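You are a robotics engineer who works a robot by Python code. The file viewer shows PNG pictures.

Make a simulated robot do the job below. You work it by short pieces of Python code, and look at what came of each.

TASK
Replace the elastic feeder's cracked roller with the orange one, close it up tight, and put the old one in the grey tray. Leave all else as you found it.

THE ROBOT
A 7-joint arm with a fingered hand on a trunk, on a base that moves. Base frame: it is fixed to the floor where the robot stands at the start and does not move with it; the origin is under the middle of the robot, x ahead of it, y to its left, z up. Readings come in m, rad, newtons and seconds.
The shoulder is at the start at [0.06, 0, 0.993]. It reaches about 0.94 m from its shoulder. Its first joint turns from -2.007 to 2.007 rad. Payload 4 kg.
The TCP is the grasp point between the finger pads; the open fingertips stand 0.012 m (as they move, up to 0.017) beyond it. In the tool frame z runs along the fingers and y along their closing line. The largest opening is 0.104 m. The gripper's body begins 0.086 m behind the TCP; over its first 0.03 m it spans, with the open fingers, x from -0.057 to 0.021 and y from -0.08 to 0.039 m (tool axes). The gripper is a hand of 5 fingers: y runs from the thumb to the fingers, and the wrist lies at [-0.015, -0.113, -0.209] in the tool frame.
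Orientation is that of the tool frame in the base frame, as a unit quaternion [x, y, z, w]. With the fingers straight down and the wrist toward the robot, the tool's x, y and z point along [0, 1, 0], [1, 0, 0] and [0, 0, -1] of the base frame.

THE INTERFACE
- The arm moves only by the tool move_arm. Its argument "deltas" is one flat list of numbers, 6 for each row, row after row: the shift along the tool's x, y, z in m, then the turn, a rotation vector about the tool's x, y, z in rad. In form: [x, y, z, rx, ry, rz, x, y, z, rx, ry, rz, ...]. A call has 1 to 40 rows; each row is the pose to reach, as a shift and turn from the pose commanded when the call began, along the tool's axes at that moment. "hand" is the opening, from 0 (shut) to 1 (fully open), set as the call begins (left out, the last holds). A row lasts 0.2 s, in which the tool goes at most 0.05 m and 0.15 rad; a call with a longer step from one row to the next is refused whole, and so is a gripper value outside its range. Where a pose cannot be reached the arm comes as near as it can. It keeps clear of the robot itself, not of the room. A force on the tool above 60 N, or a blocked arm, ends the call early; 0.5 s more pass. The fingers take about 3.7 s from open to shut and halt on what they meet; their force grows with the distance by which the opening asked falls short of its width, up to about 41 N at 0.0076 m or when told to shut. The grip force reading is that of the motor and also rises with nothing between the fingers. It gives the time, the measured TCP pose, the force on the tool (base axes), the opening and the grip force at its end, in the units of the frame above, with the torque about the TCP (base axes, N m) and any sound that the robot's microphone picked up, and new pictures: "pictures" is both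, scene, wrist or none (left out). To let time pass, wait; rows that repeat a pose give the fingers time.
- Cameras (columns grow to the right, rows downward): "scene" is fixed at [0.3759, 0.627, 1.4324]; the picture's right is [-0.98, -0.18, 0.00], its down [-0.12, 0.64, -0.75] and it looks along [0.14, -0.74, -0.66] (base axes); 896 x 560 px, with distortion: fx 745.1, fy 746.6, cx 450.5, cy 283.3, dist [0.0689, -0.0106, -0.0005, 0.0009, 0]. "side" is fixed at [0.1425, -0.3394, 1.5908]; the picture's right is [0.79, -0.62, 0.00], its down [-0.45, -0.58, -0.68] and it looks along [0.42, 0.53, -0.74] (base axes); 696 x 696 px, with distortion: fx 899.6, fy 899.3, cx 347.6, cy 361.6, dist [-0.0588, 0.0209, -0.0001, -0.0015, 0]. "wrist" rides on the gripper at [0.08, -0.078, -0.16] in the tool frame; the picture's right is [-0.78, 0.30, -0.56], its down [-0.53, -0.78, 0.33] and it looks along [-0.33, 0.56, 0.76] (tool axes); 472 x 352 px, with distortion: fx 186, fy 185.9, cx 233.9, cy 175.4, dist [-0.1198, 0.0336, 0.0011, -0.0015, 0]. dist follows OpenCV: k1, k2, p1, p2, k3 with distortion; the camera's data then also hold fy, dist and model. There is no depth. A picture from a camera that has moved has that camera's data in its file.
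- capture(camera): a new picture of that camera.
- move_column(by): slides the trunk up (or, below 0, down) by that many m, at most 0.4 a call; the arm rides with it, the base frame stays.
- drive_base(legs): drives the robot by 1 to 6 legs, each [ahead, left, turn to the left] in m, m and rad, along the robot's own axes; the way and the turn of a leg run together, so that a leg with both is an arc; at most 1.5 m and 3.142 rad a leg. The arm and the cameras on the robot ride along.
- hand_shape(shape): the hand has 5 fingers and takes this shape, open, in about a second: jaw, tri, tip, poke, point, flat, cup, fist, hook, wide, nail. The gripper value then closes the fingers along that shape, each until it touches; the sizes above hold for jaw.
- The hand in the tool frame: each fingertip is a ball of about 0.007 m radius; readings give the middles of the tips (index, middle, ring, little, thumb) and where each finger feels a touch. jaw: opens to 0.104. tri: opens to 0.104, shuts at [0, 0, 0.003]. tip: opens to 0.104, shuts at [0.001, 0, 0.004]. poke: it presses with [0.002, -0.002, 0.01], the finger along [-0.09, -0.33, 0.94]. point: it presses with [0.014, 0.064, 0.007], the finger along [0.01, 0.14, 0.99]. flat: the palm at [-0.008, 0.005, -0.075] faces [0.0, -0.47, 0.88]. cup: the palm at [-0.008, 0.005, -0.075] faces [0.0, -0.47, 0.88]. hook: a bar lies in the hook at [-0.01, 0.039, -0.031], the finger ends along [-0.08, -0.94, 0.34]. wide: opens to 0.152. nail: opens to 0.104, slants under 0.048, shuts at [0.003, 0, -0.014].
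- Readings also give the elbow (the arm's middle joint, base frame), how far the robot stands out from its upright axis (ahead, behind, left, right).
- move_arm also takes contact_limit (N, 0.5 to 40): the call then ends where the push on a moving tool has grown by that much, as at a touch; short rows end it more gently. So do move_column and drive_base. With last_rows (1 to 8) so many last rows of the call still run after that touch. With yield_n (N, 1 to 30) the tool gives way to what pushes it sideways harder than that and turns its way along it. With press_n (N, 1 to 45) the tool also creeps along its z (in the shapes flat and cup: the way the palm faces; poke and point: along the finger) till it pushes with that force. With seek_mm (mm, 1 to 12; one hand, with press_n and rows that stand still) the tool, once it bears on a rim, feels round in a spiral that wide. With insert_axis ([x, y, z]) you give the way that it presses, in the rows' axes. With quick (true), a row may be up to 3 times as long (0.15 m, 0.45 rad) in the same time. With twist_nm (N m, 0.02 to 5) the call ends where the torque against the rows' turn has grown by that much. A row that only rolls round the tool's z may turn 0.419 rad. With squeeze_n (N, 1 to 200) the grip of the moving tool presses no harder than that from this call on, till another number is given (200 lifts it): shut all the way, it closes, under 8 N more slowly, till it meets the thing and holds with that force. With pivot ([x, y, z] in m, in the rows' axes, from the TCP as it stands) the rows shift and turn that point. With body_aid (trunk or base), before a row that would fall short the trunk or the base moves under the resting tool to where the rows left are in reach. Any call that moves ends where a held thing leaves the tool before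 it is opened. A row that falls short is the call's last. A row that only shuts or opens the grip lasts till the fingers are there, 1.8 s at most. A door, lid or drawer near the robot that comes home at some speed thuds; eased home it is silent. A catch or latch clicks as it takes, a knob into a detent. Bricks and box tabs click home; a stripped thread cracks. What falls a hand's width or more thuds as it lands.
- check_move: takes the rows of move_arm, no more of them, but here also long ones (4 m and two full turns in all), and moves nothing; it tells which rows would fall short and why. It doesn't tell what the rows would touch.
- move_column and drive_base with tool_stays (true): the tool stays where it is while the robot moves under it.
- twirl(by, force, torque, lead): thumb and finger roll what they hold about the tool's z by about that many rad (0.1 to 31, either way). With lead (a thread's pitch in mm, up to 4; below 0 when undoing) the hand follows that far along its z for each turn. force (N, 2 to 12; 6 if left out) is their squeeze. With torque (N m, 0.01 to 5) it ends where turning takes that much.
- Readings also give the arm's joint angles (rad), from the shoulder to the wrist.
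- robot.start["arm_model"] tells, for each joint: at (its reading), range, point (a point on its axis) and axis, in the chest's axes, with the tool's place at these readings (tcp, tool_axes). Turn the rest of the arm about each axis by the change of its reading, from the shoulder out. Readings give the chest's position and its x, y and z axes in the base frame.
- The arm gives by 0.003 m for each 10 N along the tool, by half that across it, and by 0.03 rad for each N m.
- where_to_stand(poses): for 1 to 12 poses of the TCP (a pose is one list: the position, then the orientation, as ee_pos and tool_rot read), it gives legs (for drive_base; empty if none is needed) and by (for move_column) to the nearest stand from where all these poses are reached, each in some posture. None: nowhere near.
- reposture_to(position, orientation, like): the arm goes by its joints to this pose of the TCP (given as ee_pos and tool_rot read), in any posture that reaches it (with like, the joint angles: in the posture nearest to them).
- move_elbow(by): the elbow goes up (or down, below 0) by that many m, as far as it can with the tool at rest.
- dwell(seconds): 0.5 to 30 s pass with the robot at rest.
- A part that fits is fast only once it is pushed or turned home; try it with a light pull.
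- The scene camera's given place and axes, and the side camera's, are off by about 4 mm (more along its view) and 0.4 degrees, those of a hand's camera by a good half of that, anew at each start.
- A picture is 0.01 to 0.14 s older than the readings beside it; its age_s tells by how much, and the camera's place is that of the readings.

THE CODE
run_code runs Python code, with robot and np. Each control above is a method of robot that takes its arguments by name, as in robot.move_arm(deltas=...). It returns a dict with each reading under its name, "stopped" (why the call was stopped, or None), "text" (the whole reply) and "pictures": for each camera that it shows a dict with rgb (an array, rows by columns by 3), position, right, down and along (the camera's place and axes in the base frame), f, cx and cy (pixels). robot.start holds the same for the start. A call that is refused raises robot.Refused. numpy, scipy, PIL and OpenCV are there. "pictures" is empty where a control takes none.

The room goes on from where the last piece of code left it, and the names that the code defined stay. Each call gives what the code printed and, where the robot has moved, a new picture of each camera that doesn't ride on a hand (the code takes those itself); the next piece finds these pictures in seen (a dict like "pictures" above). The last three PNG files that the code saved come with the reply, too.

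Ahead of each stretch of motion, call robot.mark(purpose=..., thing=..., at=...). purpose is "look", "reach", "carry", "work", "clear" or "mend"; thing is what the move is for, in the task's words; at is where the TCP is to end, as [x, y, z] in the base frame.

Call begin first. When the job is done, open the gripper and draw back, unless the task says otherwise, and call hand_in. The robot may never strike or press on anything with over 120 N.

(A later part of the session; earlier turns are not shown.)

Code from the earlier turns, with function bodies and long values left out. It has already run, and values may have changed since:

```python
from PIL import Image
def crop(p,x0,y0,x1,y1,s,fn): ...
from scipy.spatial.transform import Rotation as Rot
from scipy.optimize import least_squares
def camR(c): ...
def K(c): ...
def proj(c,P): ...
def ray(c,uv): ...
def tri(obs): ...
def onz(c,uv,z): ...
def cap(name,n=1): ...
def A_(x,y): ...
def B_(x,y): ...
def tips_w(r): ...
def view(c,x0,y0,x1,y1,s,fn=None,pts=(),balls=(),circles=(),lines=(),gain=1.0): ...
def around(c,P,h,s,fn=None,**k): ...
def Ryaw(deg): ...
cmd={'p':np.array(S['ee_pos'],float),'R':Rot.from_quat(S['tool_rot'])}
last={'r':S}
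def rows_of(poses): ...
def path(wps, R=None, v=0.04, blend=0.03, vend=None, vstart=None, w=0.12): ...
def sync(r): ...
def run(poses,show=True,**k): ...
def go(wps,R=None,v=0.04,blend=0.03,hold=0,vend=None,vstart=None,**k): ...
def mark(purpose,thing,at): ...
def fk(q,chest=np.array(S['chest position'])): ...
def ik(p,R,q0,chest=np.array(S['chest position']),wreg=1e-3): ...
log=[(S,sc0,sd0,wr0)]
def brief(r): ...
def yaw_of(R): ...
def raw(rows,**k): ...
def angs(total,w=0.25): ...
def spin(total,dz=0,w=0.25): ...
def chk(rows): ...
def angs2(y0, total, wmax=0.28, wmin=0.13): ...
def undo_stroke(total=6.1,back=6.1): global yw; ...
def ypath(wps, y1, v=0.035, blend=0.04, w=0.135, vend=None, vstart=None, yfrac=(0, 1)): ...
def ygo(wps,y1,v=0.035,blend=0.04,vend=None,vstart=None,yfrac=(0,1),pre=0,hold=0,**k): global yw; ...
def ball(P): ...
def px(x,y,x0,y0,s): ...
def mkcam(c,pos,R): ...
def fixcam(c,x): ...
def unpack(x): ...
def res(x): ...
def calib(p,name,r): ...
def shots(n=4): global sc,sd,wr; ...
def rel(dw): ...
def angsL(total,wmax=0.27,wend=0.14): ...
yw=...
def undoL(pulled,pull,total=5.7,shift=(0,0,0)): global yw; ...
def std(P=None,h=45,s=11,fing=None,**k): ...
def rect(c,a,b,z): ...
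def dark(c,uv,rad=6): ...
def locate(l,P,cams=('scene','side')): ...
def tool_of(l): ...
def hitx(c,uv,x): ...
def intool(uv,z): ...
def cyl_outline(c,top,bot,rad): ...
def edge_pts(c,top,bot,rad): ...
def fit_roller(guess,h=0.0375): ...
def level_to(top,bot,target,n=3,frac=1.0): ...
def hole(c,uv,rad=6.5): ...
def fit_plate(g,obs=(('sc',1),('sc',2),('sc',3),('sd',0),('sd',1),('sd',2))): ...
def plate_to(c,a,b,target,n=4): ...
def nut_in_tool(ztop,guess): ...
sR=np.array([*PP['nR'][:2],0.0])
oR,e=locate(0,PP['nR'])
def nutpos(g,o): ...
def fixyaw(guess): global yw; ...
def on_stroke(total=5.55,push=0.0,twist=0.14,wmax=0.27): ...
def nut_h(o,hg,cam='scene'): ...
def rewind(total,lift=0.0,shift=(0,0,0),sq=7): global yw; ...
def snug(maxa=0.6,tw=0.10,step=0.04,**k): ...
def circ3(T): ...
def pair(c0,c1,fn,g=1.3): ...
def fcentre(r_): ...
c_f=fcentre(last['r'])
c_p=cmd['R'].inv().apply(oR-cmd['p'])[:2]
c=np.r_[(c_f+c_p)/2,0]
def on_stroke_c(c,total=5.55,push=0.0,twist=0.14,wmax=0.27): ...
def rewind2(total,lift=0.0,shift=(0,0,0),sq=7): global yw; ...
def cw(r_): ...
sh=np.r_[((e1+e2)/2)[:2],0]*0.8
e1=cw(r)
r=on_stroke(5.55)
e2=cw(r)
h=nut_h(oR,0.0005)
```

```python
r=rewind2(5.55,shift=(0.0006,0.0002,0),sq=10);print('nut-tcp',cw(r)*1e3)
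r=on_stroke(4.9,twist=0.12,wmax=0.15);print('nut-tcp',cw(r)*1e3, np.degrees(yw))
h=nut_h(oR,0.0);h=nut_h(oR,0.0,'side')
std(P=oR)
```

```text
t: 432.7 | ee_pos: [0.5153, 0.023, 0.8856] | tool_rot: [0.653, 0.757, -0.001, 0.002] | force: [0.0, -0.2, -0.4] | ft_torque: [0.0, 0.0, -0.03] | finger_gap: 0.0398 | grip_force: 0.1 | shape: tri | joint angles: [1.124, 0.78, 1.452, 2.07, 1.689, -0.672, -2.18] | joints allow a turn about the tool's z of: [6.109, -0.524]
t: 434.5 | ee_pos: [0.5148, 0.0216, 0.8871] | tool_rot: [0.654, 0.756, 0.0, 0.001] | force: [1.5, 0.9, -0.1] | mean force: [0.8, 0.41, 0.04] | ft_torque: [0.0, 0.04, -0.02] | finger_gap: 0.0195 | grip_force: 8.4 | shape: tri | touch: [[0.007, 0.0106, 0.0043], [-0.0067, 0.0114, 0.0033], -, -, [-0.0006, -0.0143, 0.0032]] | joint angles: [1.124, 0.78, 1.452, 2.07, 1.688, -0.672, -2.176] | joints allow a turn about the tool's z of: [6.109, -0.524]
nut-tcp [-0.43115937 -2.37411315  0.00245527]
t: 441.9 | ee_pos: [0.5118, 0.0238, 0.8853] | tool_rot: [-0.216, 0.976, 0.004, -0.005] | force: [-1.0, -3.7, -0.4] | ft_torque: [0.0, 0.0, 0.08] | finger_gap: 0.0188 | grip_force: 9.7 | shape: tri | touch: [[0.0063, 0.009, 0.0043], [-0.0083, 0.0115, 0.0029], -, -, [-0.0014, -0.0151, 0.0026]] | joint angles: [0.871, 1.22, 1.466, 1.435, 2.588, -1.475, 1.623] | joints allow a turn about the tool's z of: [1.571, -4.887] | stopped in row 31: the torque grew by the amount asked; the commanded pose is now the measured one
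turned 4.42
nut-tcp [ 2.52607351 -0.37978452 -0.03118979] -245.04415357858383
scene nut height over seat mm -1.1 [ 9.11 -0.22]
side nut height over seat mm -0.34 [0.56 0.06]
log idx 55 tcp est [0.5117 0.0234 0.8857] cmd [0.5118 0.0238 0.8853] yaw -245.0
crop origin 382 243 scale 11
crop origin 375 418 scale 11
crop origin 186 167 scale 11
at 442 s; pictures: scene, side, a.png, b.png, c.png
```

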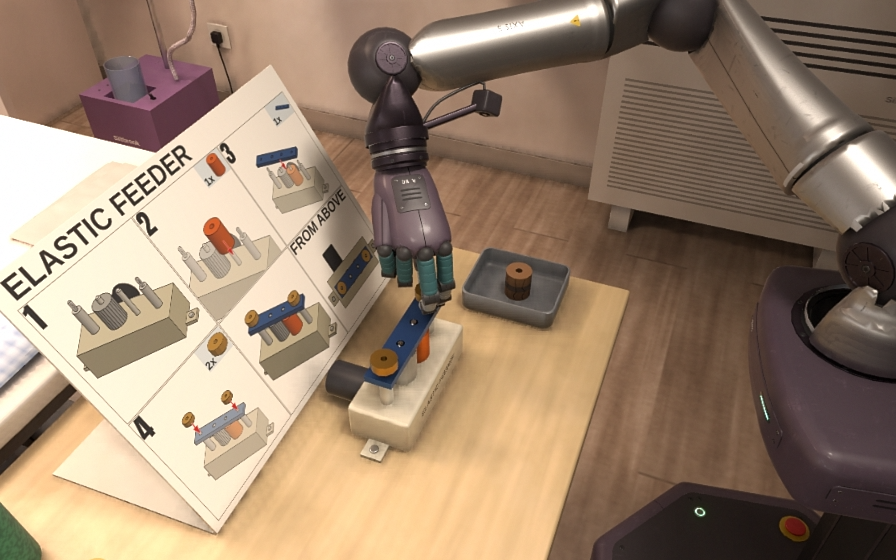

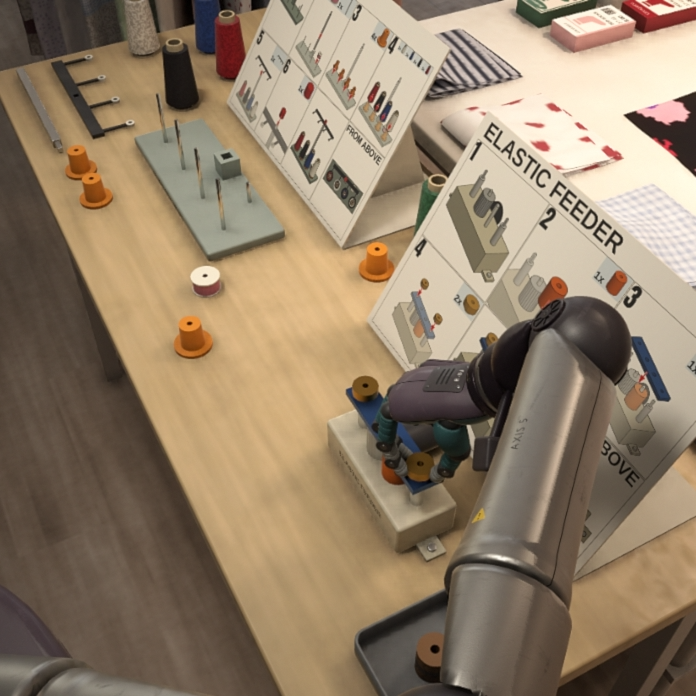

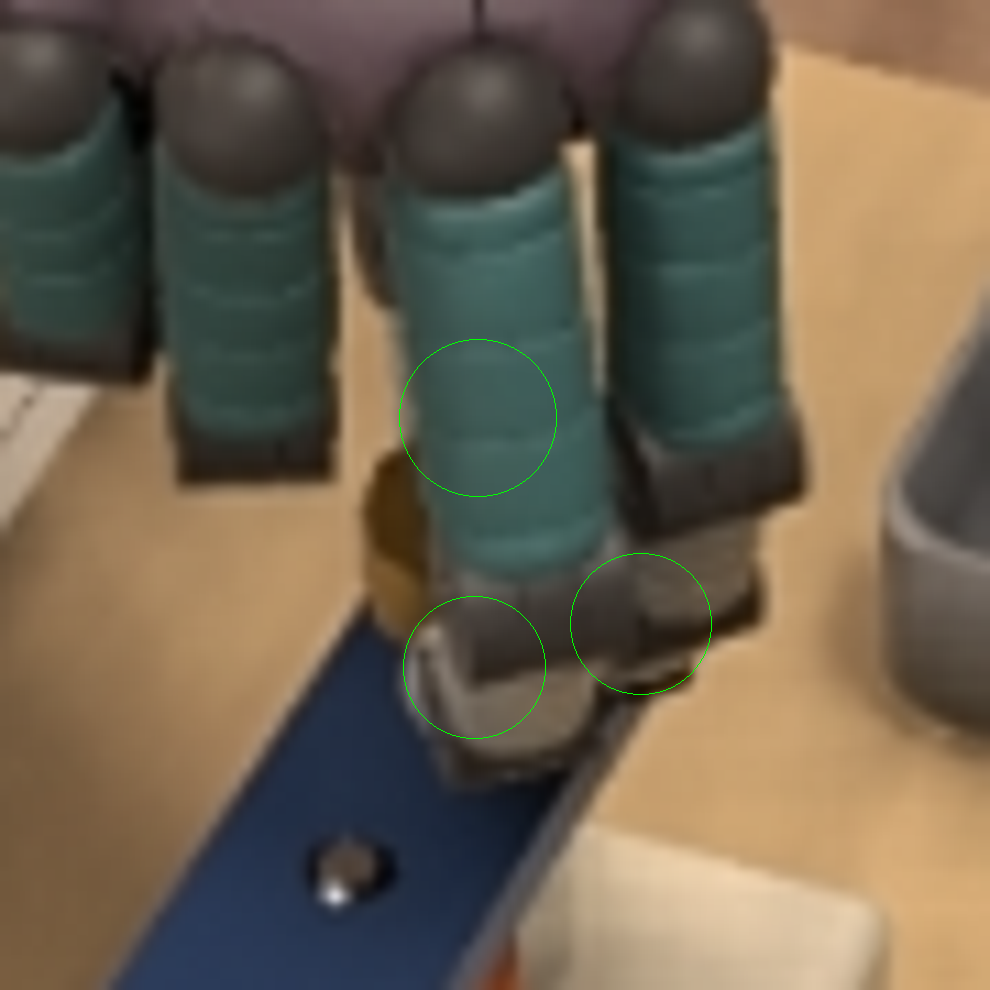

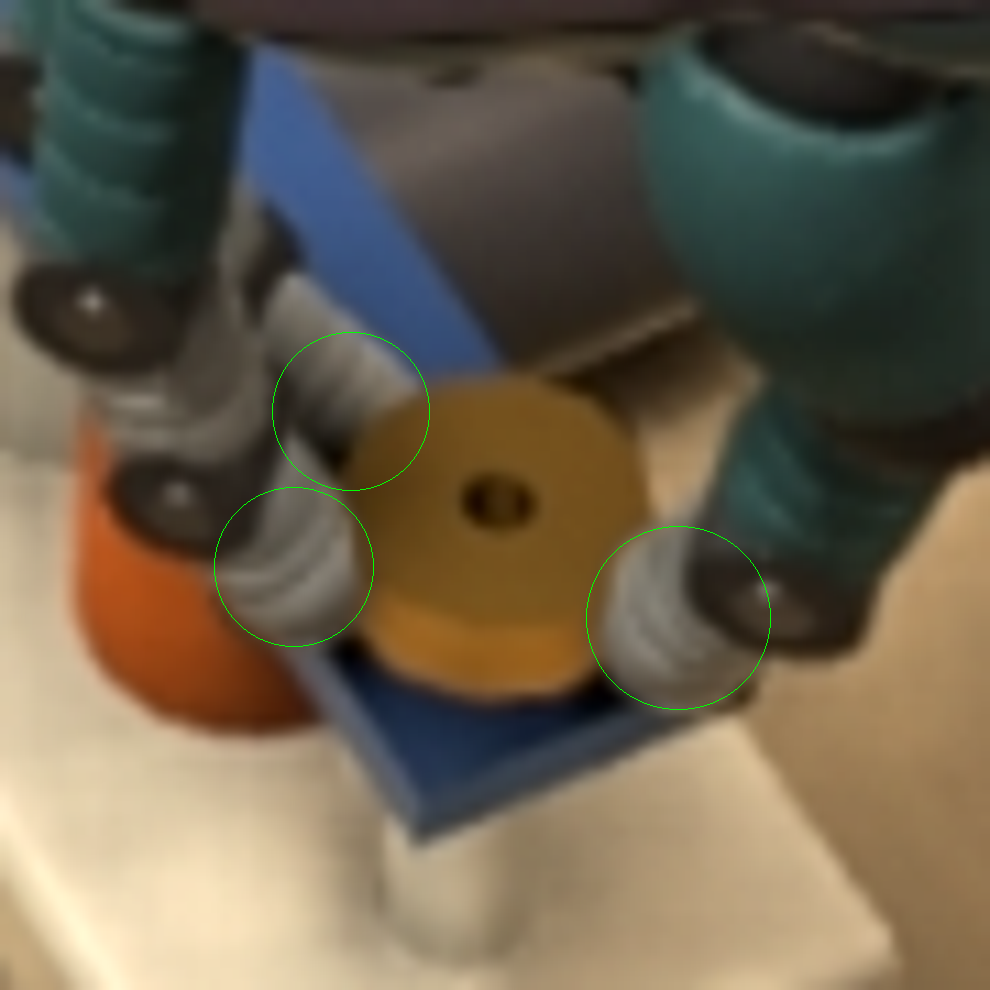

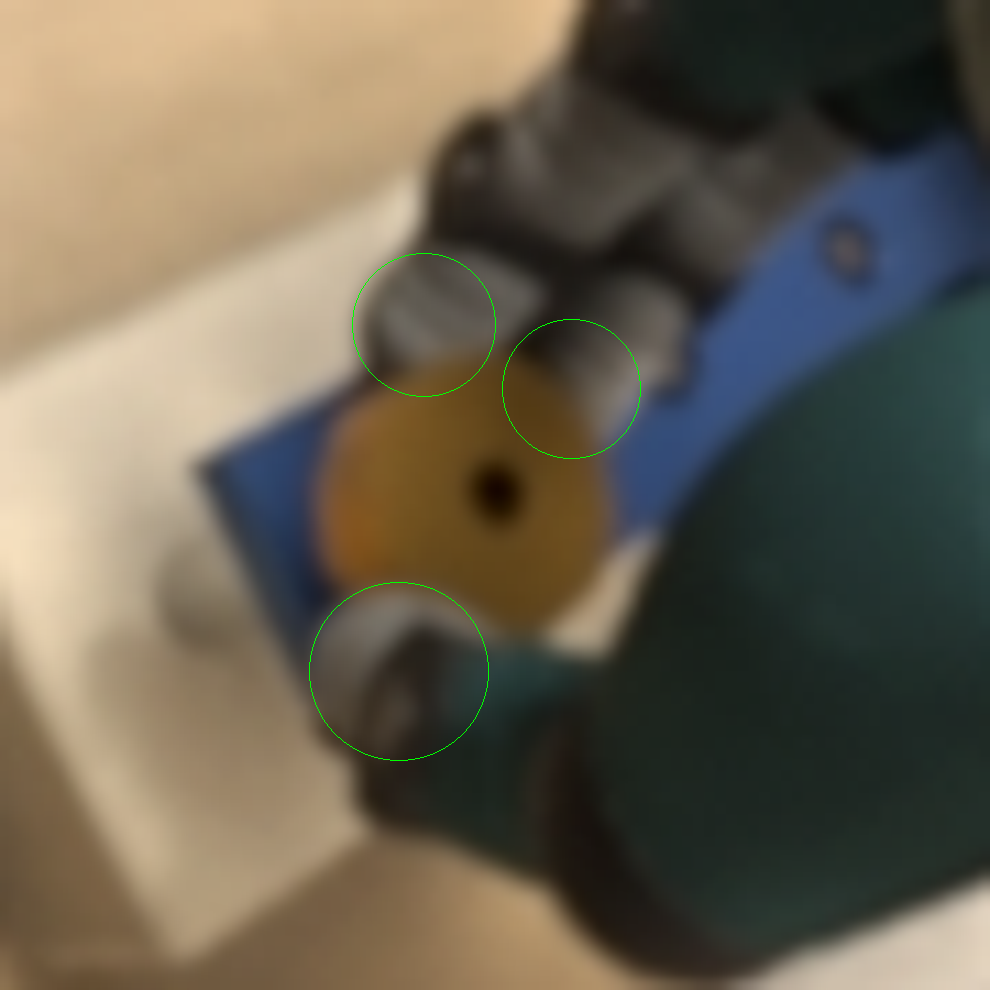

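```python
def snug_c(maxa=0.6,tw=0.10,step=0.04,**k):
    c=np.r_[fcentre(last['r']),0]
    y0=yw;rows=[[*(c-Rot.from_rotvec([0,0,a]).apply(c))[:2],0,0,0,a] for a in np.arange(step,maxa+1e-6,step)];t=chk(rows);assert t.startswith('every'),t
    r=raw(rows,twist_nm=tw,**k);fixyaw(y0);print('turned',round(y0-yw,3));return r
r=snug_c(0.6,0.12);print('nut-tcp',cw(r)*1e3, np.degrees(yw))
h=nut_h(oR,0.0,'side')
std(P=oR)
```

```text
t: 446.9 | ee_pos: [0.5114, 0.0237, 0.8851] | tool_rot: [-0.009, 1.0, 0.002, -0.007] | force: [0.1, -0.4, -0.6] | ft_torque: [0.0, 0.01, 0.12] | finger_gap: 0.0195 | grip_force: 9.8 | shape: tri | touch: [[0.0049, 0.0104, 0.0043], [-0.0066, 0.013, 0.0039], -, -, [0.0012, -0.0135, 0.0028]] | joint angles: [1.011, 1.182, 1.491, 1.599, 2.56, -1.194, 1.97] | joints allow a turn about the tool's z of: [1.222, -5.411] | stopped in row 13: the torque grew by the amount asked; the commanded pose is now the measured one
turned 0.418
nut-tcp [ 4.17108975 -0.72247027 -0.06134255] -268.97035403385183
side nut height over seat mm -3.0 [-9.77 -0.99]
log idx 56 tcp est [0.5111 0.0239 0.8851] cmd [0.5114 0.0237 0.8851] yaw -269.0
crop origin 382 243 scale 11
crop origin 375 418 scale 11
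crop origin 187 167 scale 11
at 447 s; pictures: scene, side, a.png, b.png, c.png
```

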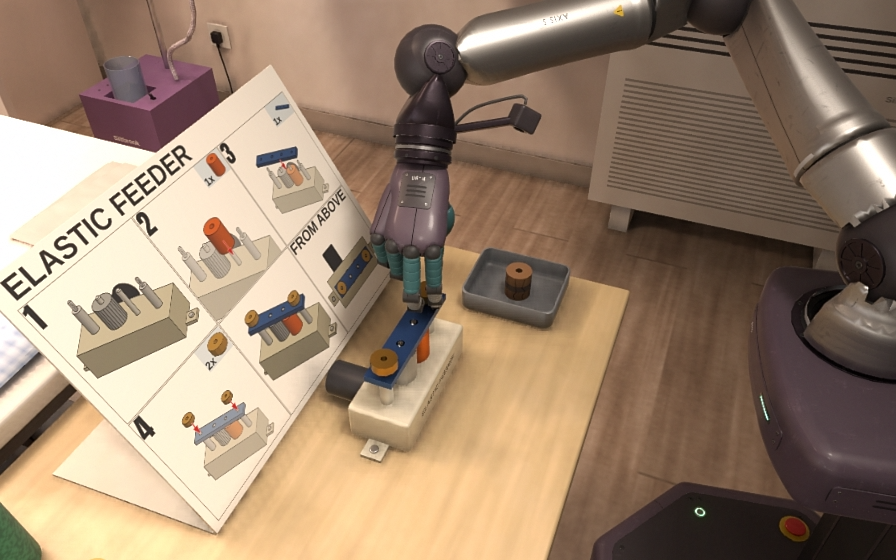

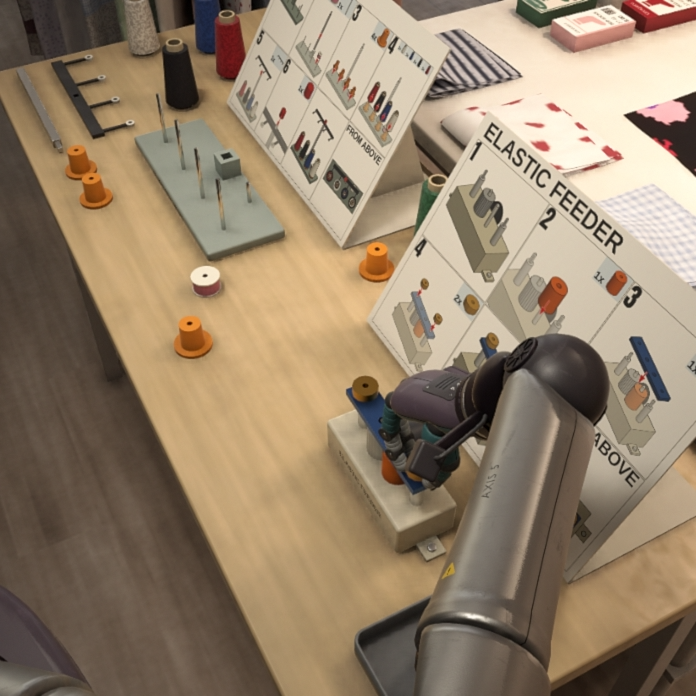

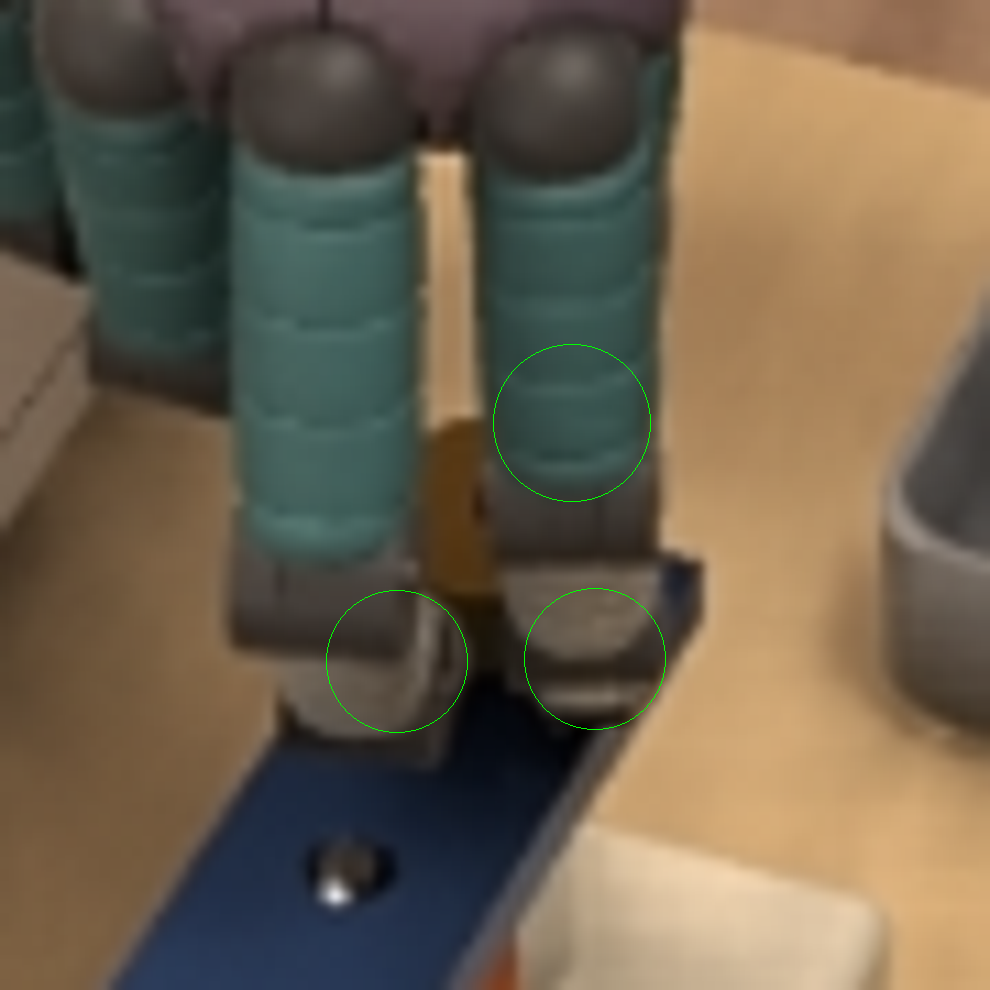

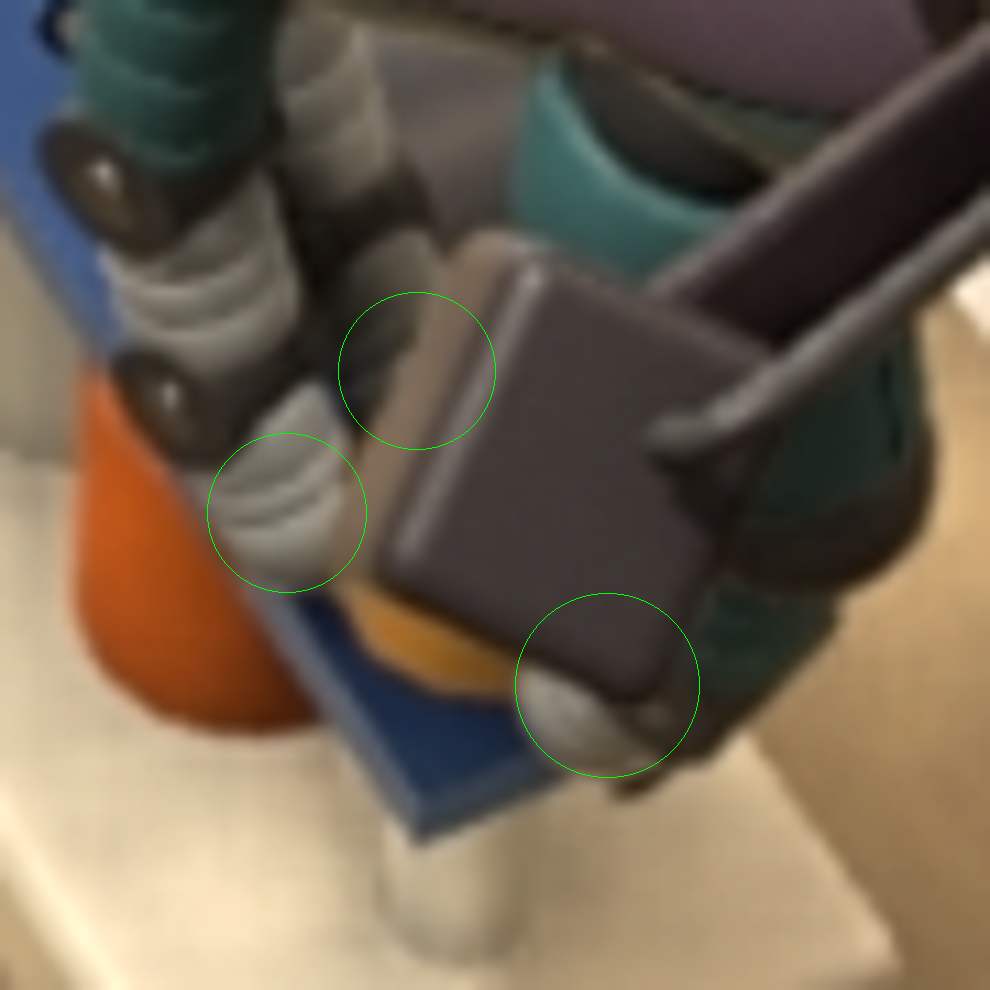

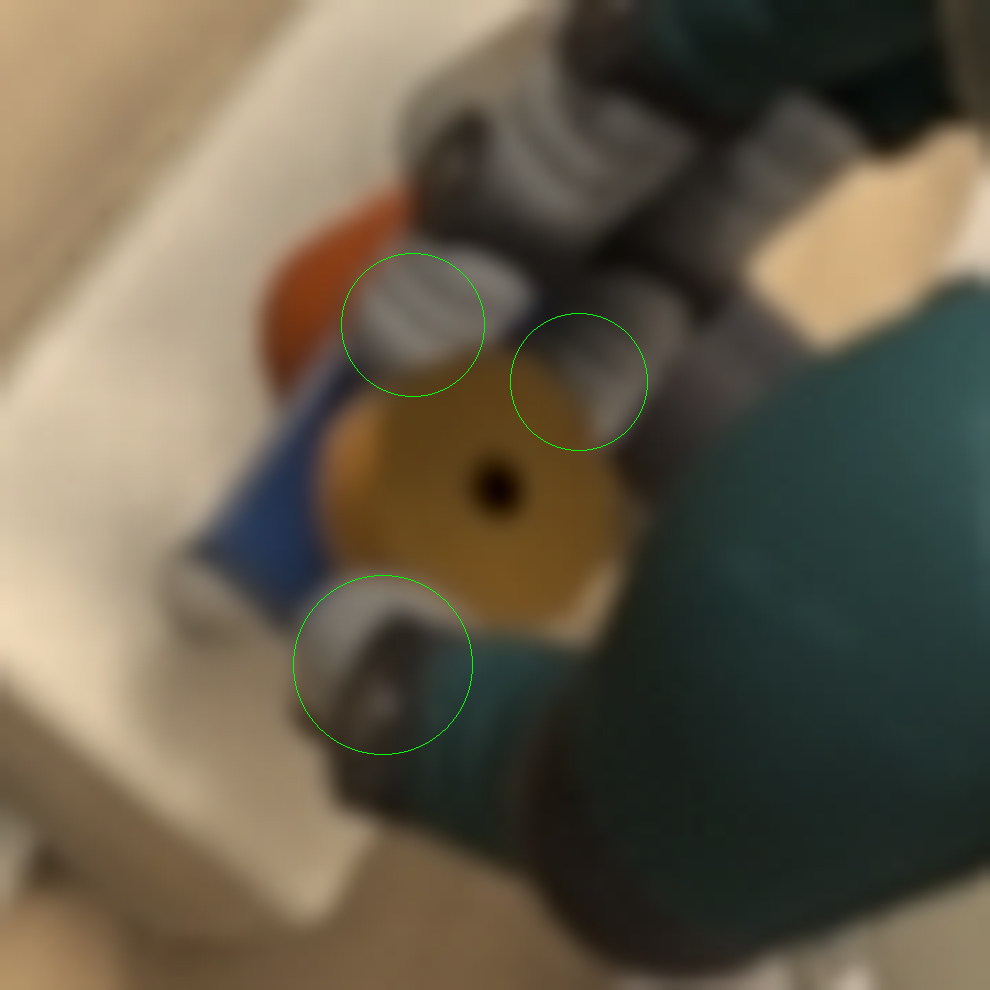

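```python
c=np.r_[fcentre(last['r']),0];print(c*1e3)
rows=[]
for a in np.arange(0.04,0.5601,0.04):
    f=1-0.65*min(1,a/0.16)
    rows.append([*(c-Rot.from_rotvec([0,0,a]).apply(c*f))[:2],0,0,0,a])
t=chk(rows);assert t.startswith('every'),t
y0=yw;r=raw(rows,twist_nm=0.16,squeeze_n=13);fixyaw(y0);print('turned',round(y0-yw,3));print('nut-tcp',cw(r)*1e3, np.degrees(yw))
print(r['text'])
h=nut_h(oR,0.0)
std(P=oR)
```

```text
[-4.15783894 -0.79755331  0.        ]
t: 450.2 | ee_pos: [0.5104, 0.0262, 0.8853] | tool_rot: [0.269, 0.963, 0.003, -0.009] | force: [-9.7, 2.8, -0.1] | ft_torque: [0.0, 0.04, 0.1] | finger_gap: 0.0187 | grip_force: 13.1 | shape: tri | touch: [[0.0062, 0.0072, 0.0029], [-0.0059, 0.0127, 0.004], -, -, [-0.0015, -0.0143, 0.002]] | joint angles: [1.14, 1.018, 1.454, 1.827, 2.48, -0.785, 2.513] | joints allow a turn about the tool's z of: [0.698, -5.934]
turned 0.56
nut-tcp [ 3.42674602 -3.15635476 -0.08742041] -301.0527652298996
t: 450.2
ee_pos: [0.5104, 0.0262, 0.8853]
tool_rot: [0.269, 0.963, 0.003, -0.009]
force: [-9.7, 2.8, -0.1]
ft_torque: [0.0, 0.04, 0.1]
finger_gap: 0.0187
grip_force: 13.1
shape: tri
fingertips: [[0.0078, 0.0111, 0.0028], [-0.0079, 0.016, 0.0043], [-0.025, -0.0054, -0.0654], [-0.0367, -0.0065, -0.0704], [-0.0009, -0.0188, 0.0028]]
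touch: [[0.0062, 0.0072, 0.0029], [-0.0059, 0.0127, 0.004], -, -, [-0.0015, -0.0143, 0.002]]
joint angles: [1.14, 1.018, 1.454, 1.827, 2.48, -0.785, 2.513]
elbow: [0.1841, -0.2713, 1.1743]
joints allow a turn about the tool's z of: [0.698, -5.934]
trunk travel left (down, up): [-0.571, 0.419]
robot x, y, heading: [0.0007, -0.0011, -0.001]
stands out: [0.576, 0.276, 0.276, 0.355]
chest position: [0.0019, 0.0005, 0.9893]
chest axes: [[1.0, -0.0012, -0.0002], [0.0012, 1.0, 0.0], [0.0002, 0.0, 1.0]]
scene nut height over seat mm -0.14 [-1.65  0.04]
log idx 57 tcp est [0.5107 0.0262 0.8848] cmd [0.5145 0.024  0.8851] yaw -301.1
crop origin 382 243 scale 11
crop origin 375 418 scale 11
crop origin 189 167 scale 11
at 450 s; pictures: scene, side, a.png, b.png, c.png
```

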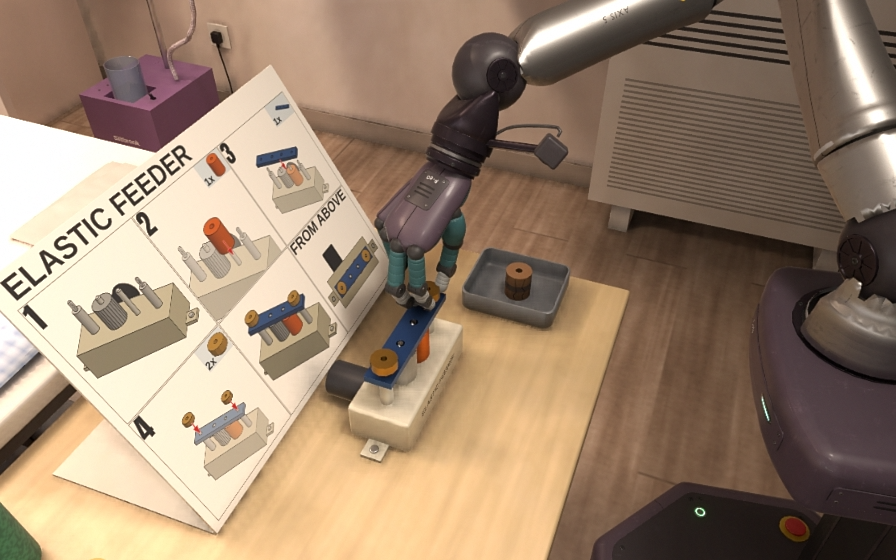

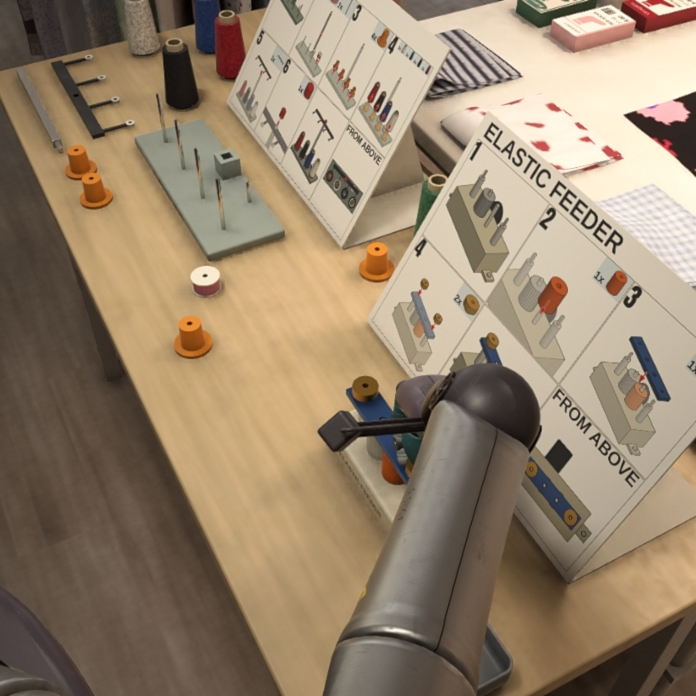

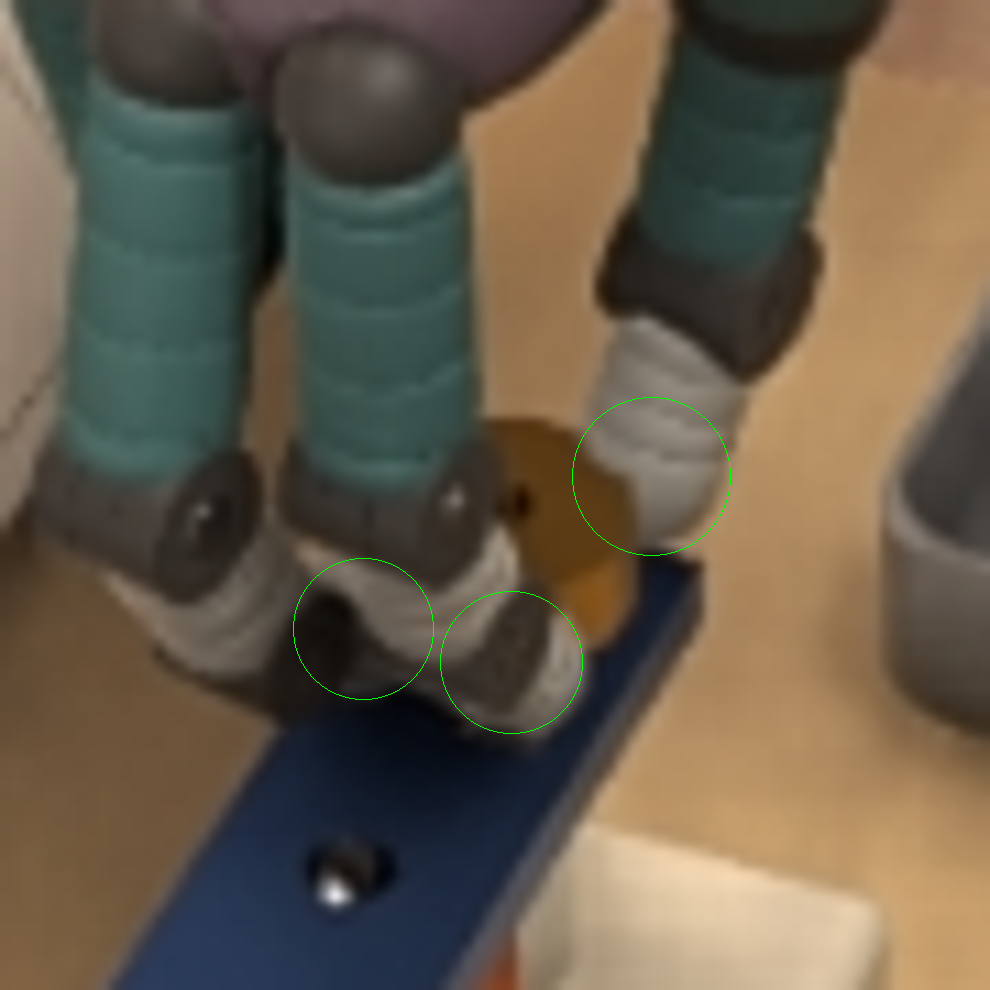

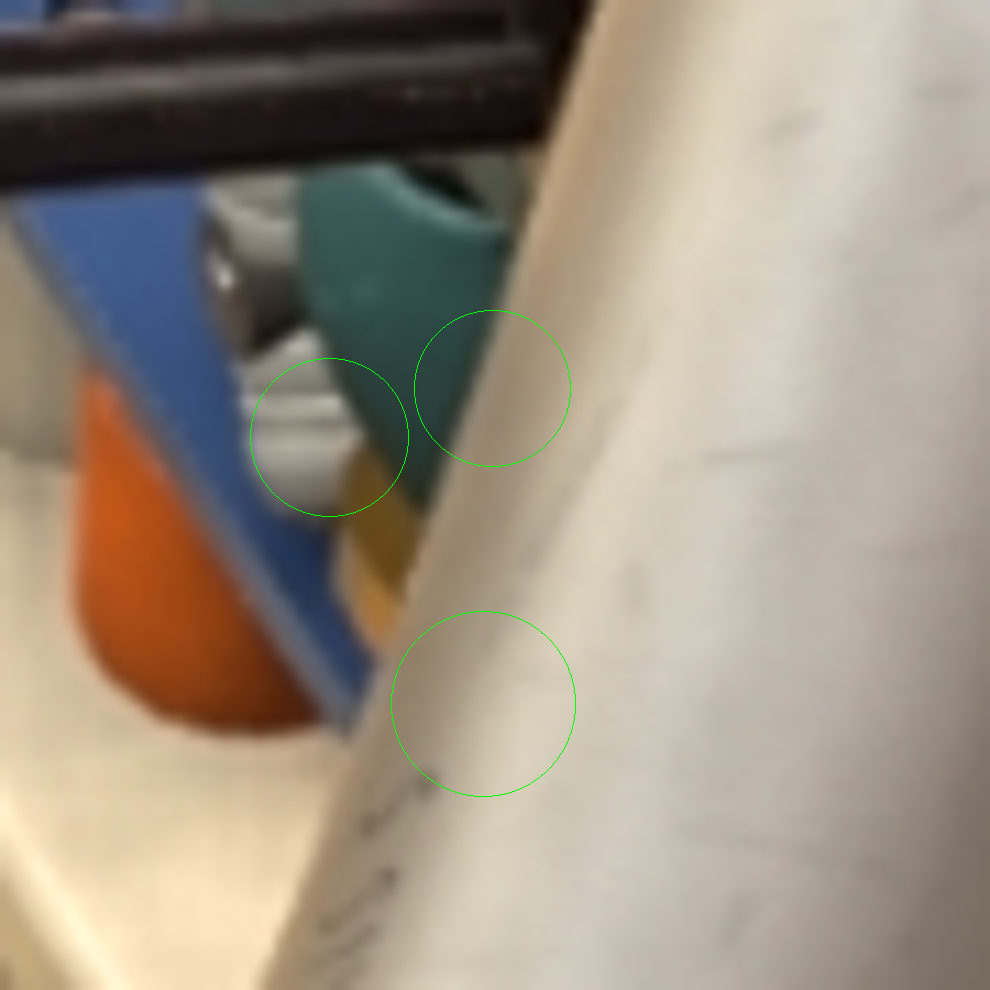

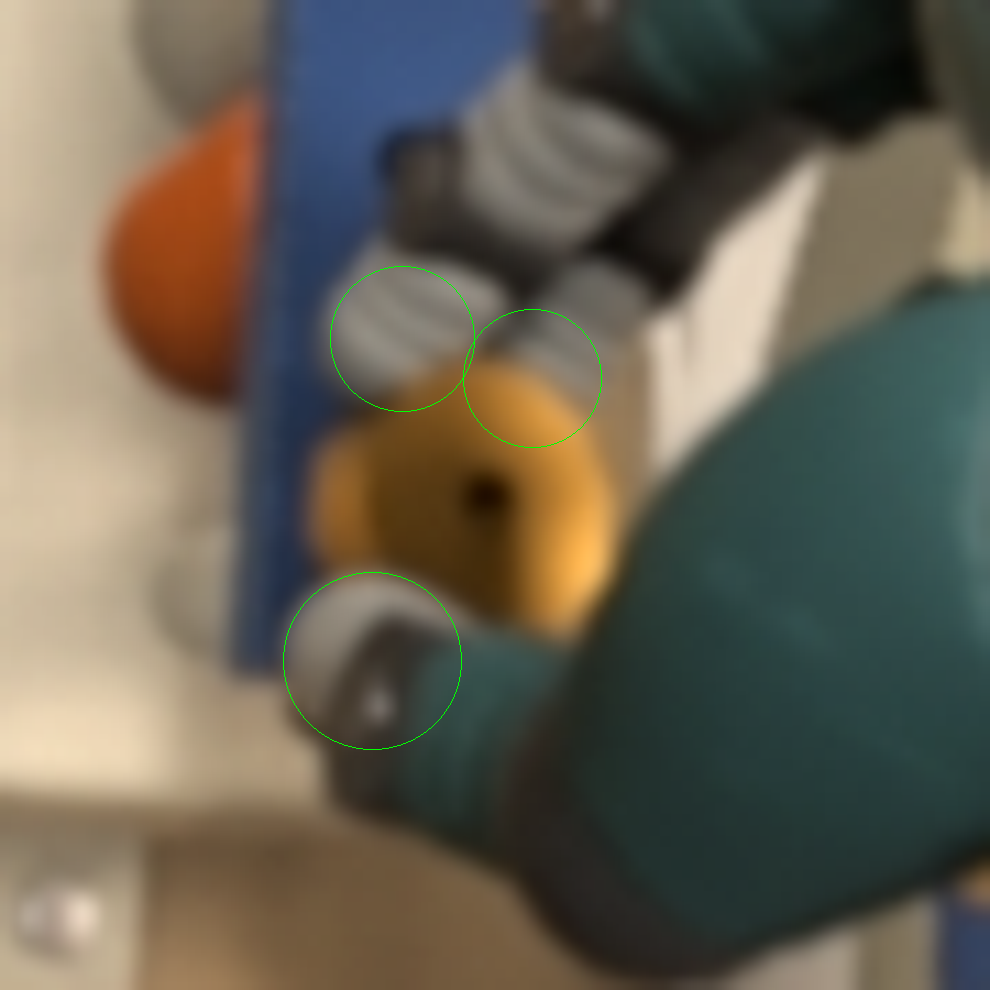

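```python
for i in (7,16,43,44,45,46,54,55,56,57):
    r_=log[i][0];print(i,round(r_['t'],1),'yaw',round(yaw_of(Rot.from_quat(r_['tool_rot'])),1),r_['force'],r_['ft_torque'],r_['grip_force'],r_.get('sound'),r_['stopped'])
print(last['r'].keys())
def strip(idx,cam,o,fn,g=1.5,h=20,s=12):
    ims=[around(calib(log[i][1 if cam=='scene' else 2],cam,None),o-[0,0,0.005],h,s,None,gain=g) for i in idx]
    W=Image.new('RGB',(ims[0].width*len(ims),ims[0].height))
    for k,im in enumerate(ims):W.paste(im,(k*im.width,0))
    W.save(fn)
strip([0,54,56,57],'scene',oR,'a.png');strip([0,55,56,57],'side',oR,'b.png')
```

```text
7 109.5 yaw -177.4 [-0.9, -1.4, -3.7] [0.02, 0.0, -0.02] 7.1 None None
16 162.1 yaw 21.5 [1.1, -2.6, -0.3] [-0.02, 0.02, -0.03] 7.1 None None
43 339.3 yaw 57.0 [-2.5, 2.2, 0.0] [-0.03, 0.03, 0.03] 6.7 None None
44 353.7 yaw 123.5 [-1.4, -0.4, -0.3] [0.01, 0.0, 0.1] 10.1 None stopped in row 27: the torque grew by the amount asked; the commanded pose is now the measured one
45 361.5 yaw 85.0 [-2.8, 0.1, 0.8] [0.04, 0.01, 0.27] 13.2 None stopped in row 7: the torque grew by the amount asked; the commanded pose is now the measured one
46 368.8 yaw -95.0 [0.2, 0.4, -0.1] [-0.02, 0.02, 0.02] 0.0 None None
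54 426.7 yaw 50.6 [-0.2, 2.2, 2.1] [0.03, -0.02, 0.04] 7.0 None None
55 441.9 yaw 115.0 [-1.0, -3.7, -0.4] [0.0, 0.0, 0.08] 9.7 None stopped in row 31: the torque grew by the amount asked; the commanded pose is now the measured one
56 446.9 yaw 91.0 [0.1, -0.4, -0.6] [0.0, 0.01, 0.12] 9.8 None stopped in row 13: the torque grew by the amount asked; the commanded pose is now the measured one
57 450.2 yaw 58.8 [-9.7, 2.8, -0.1] [0.0, 0.04, 0.1] 13.1 None None
dict_keys(['stopped', 'text', 't', 'ee_pos', 'tool_rot', 'force', 'ft_torque', 'finger_gap', 'grip_force', 'shape', 'fingertips', 'touch', 'joint angles', 'elbow', "joints allow a turn about the tool's z of", 'trunk travel left (down, up)', 'robot x, y, heading', 'stands out', 'chest position', 'chest axes', 'pictures'])
crop origin 407 272 scale 12
crop origin 407 272 scale 12
crop origin 407 272 scale 12
crop origin 407 272 scale 12
crop origin 400 446 scale 12
crop origin 400 446 scale 12
crop origin 400 446 scale 12
crop origin 400 446 scale 12
at 450 s; pictures: a.png, b.png
```

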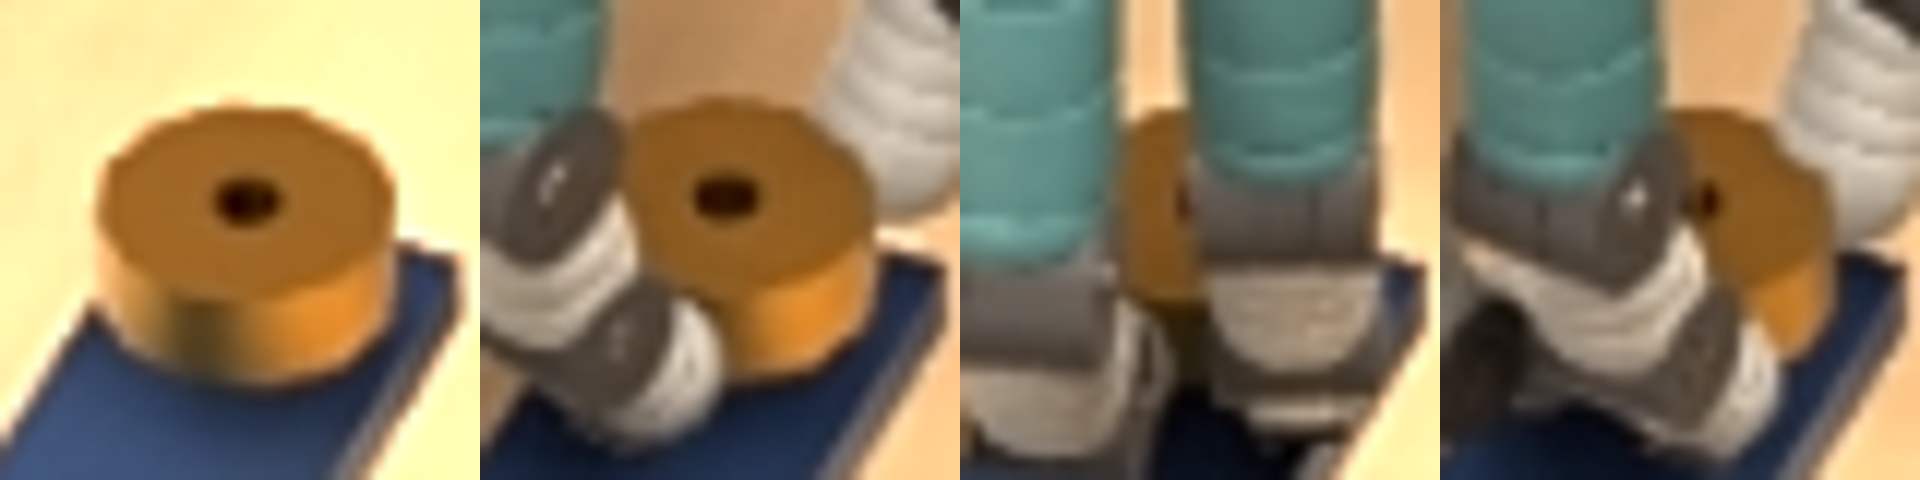

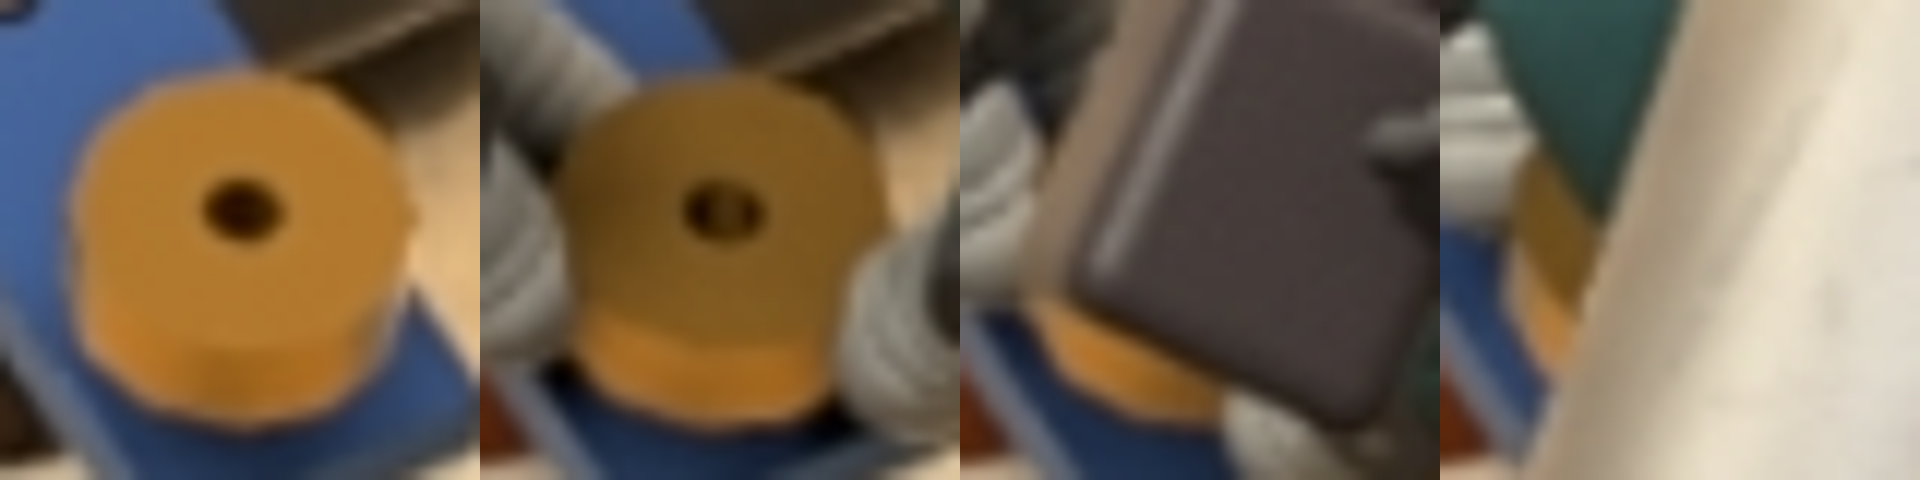

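```python
mark('work','right thumb nut of the feeder',sR+[0,0,0.8862])
b=np.array(rel([0,-0.0013,0.001]));total=1.40
rows=[b*0,b*0.4,b*0.8]+[b+[0,0,0,0,0,a] for a in angsL(-total,0.33,0.17)];t=chk(rows);assert t.startswith('every'),t
r=raw(rows,hand=0.39);assert not r['stopped'];yw+=total
d_=nut_in_tool(oR[2],oR);print('in tool',cmd['R'].inv().apply(d_)*1e3)
nut_h(oR,0,'side');nut_h(oR,0)
std(P=oR)
```

```text
t: 454.8 | ee_pos: [0.5158, 0.0236, 0.8866] | tool_rot: [-0.411, 0.912, 0.006, -0.002] | force: [-0.1, 0.8, -0.6] | ft_torque: [0.01, -0.02, -0.02] | finger_gap: 0.0396 | grip_force: 0.0 | shape: tri | joint angles: [0.733, 1.319, 1.55, 1.286, 2.461, -1.787, 1.368] | joints allow a turn about the tool's z of: [2.094, -4.538]
tcp [0.5154 0.0232 0.886 ] nut by wrist [0.5154 0.0227 0.8873] nut-tcp mm [-0.1 -0.5  1.3] cmd-tcp [-0.9 -0.5  0.1] uv [229.4 209.2]
in tool [ 0.39605038 -0.24639704 -1.32230768]
side nut height over seat mm 0.07 [-0.1  -0.01]
scene nut height over seat mm 0.01 [-0.35  0.01]
log idx 58 tcp est [0.5154 0.0232 0.886 ] cmd [0.5145 0.0227 0.8861] yaw -220.8
crop origin 382 243 scale 11
crop origin 375 418 scale 11
crop origin 184 163 scale 11
at 455 s; pictures: scene, side, a.png, b.png, c.png
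```

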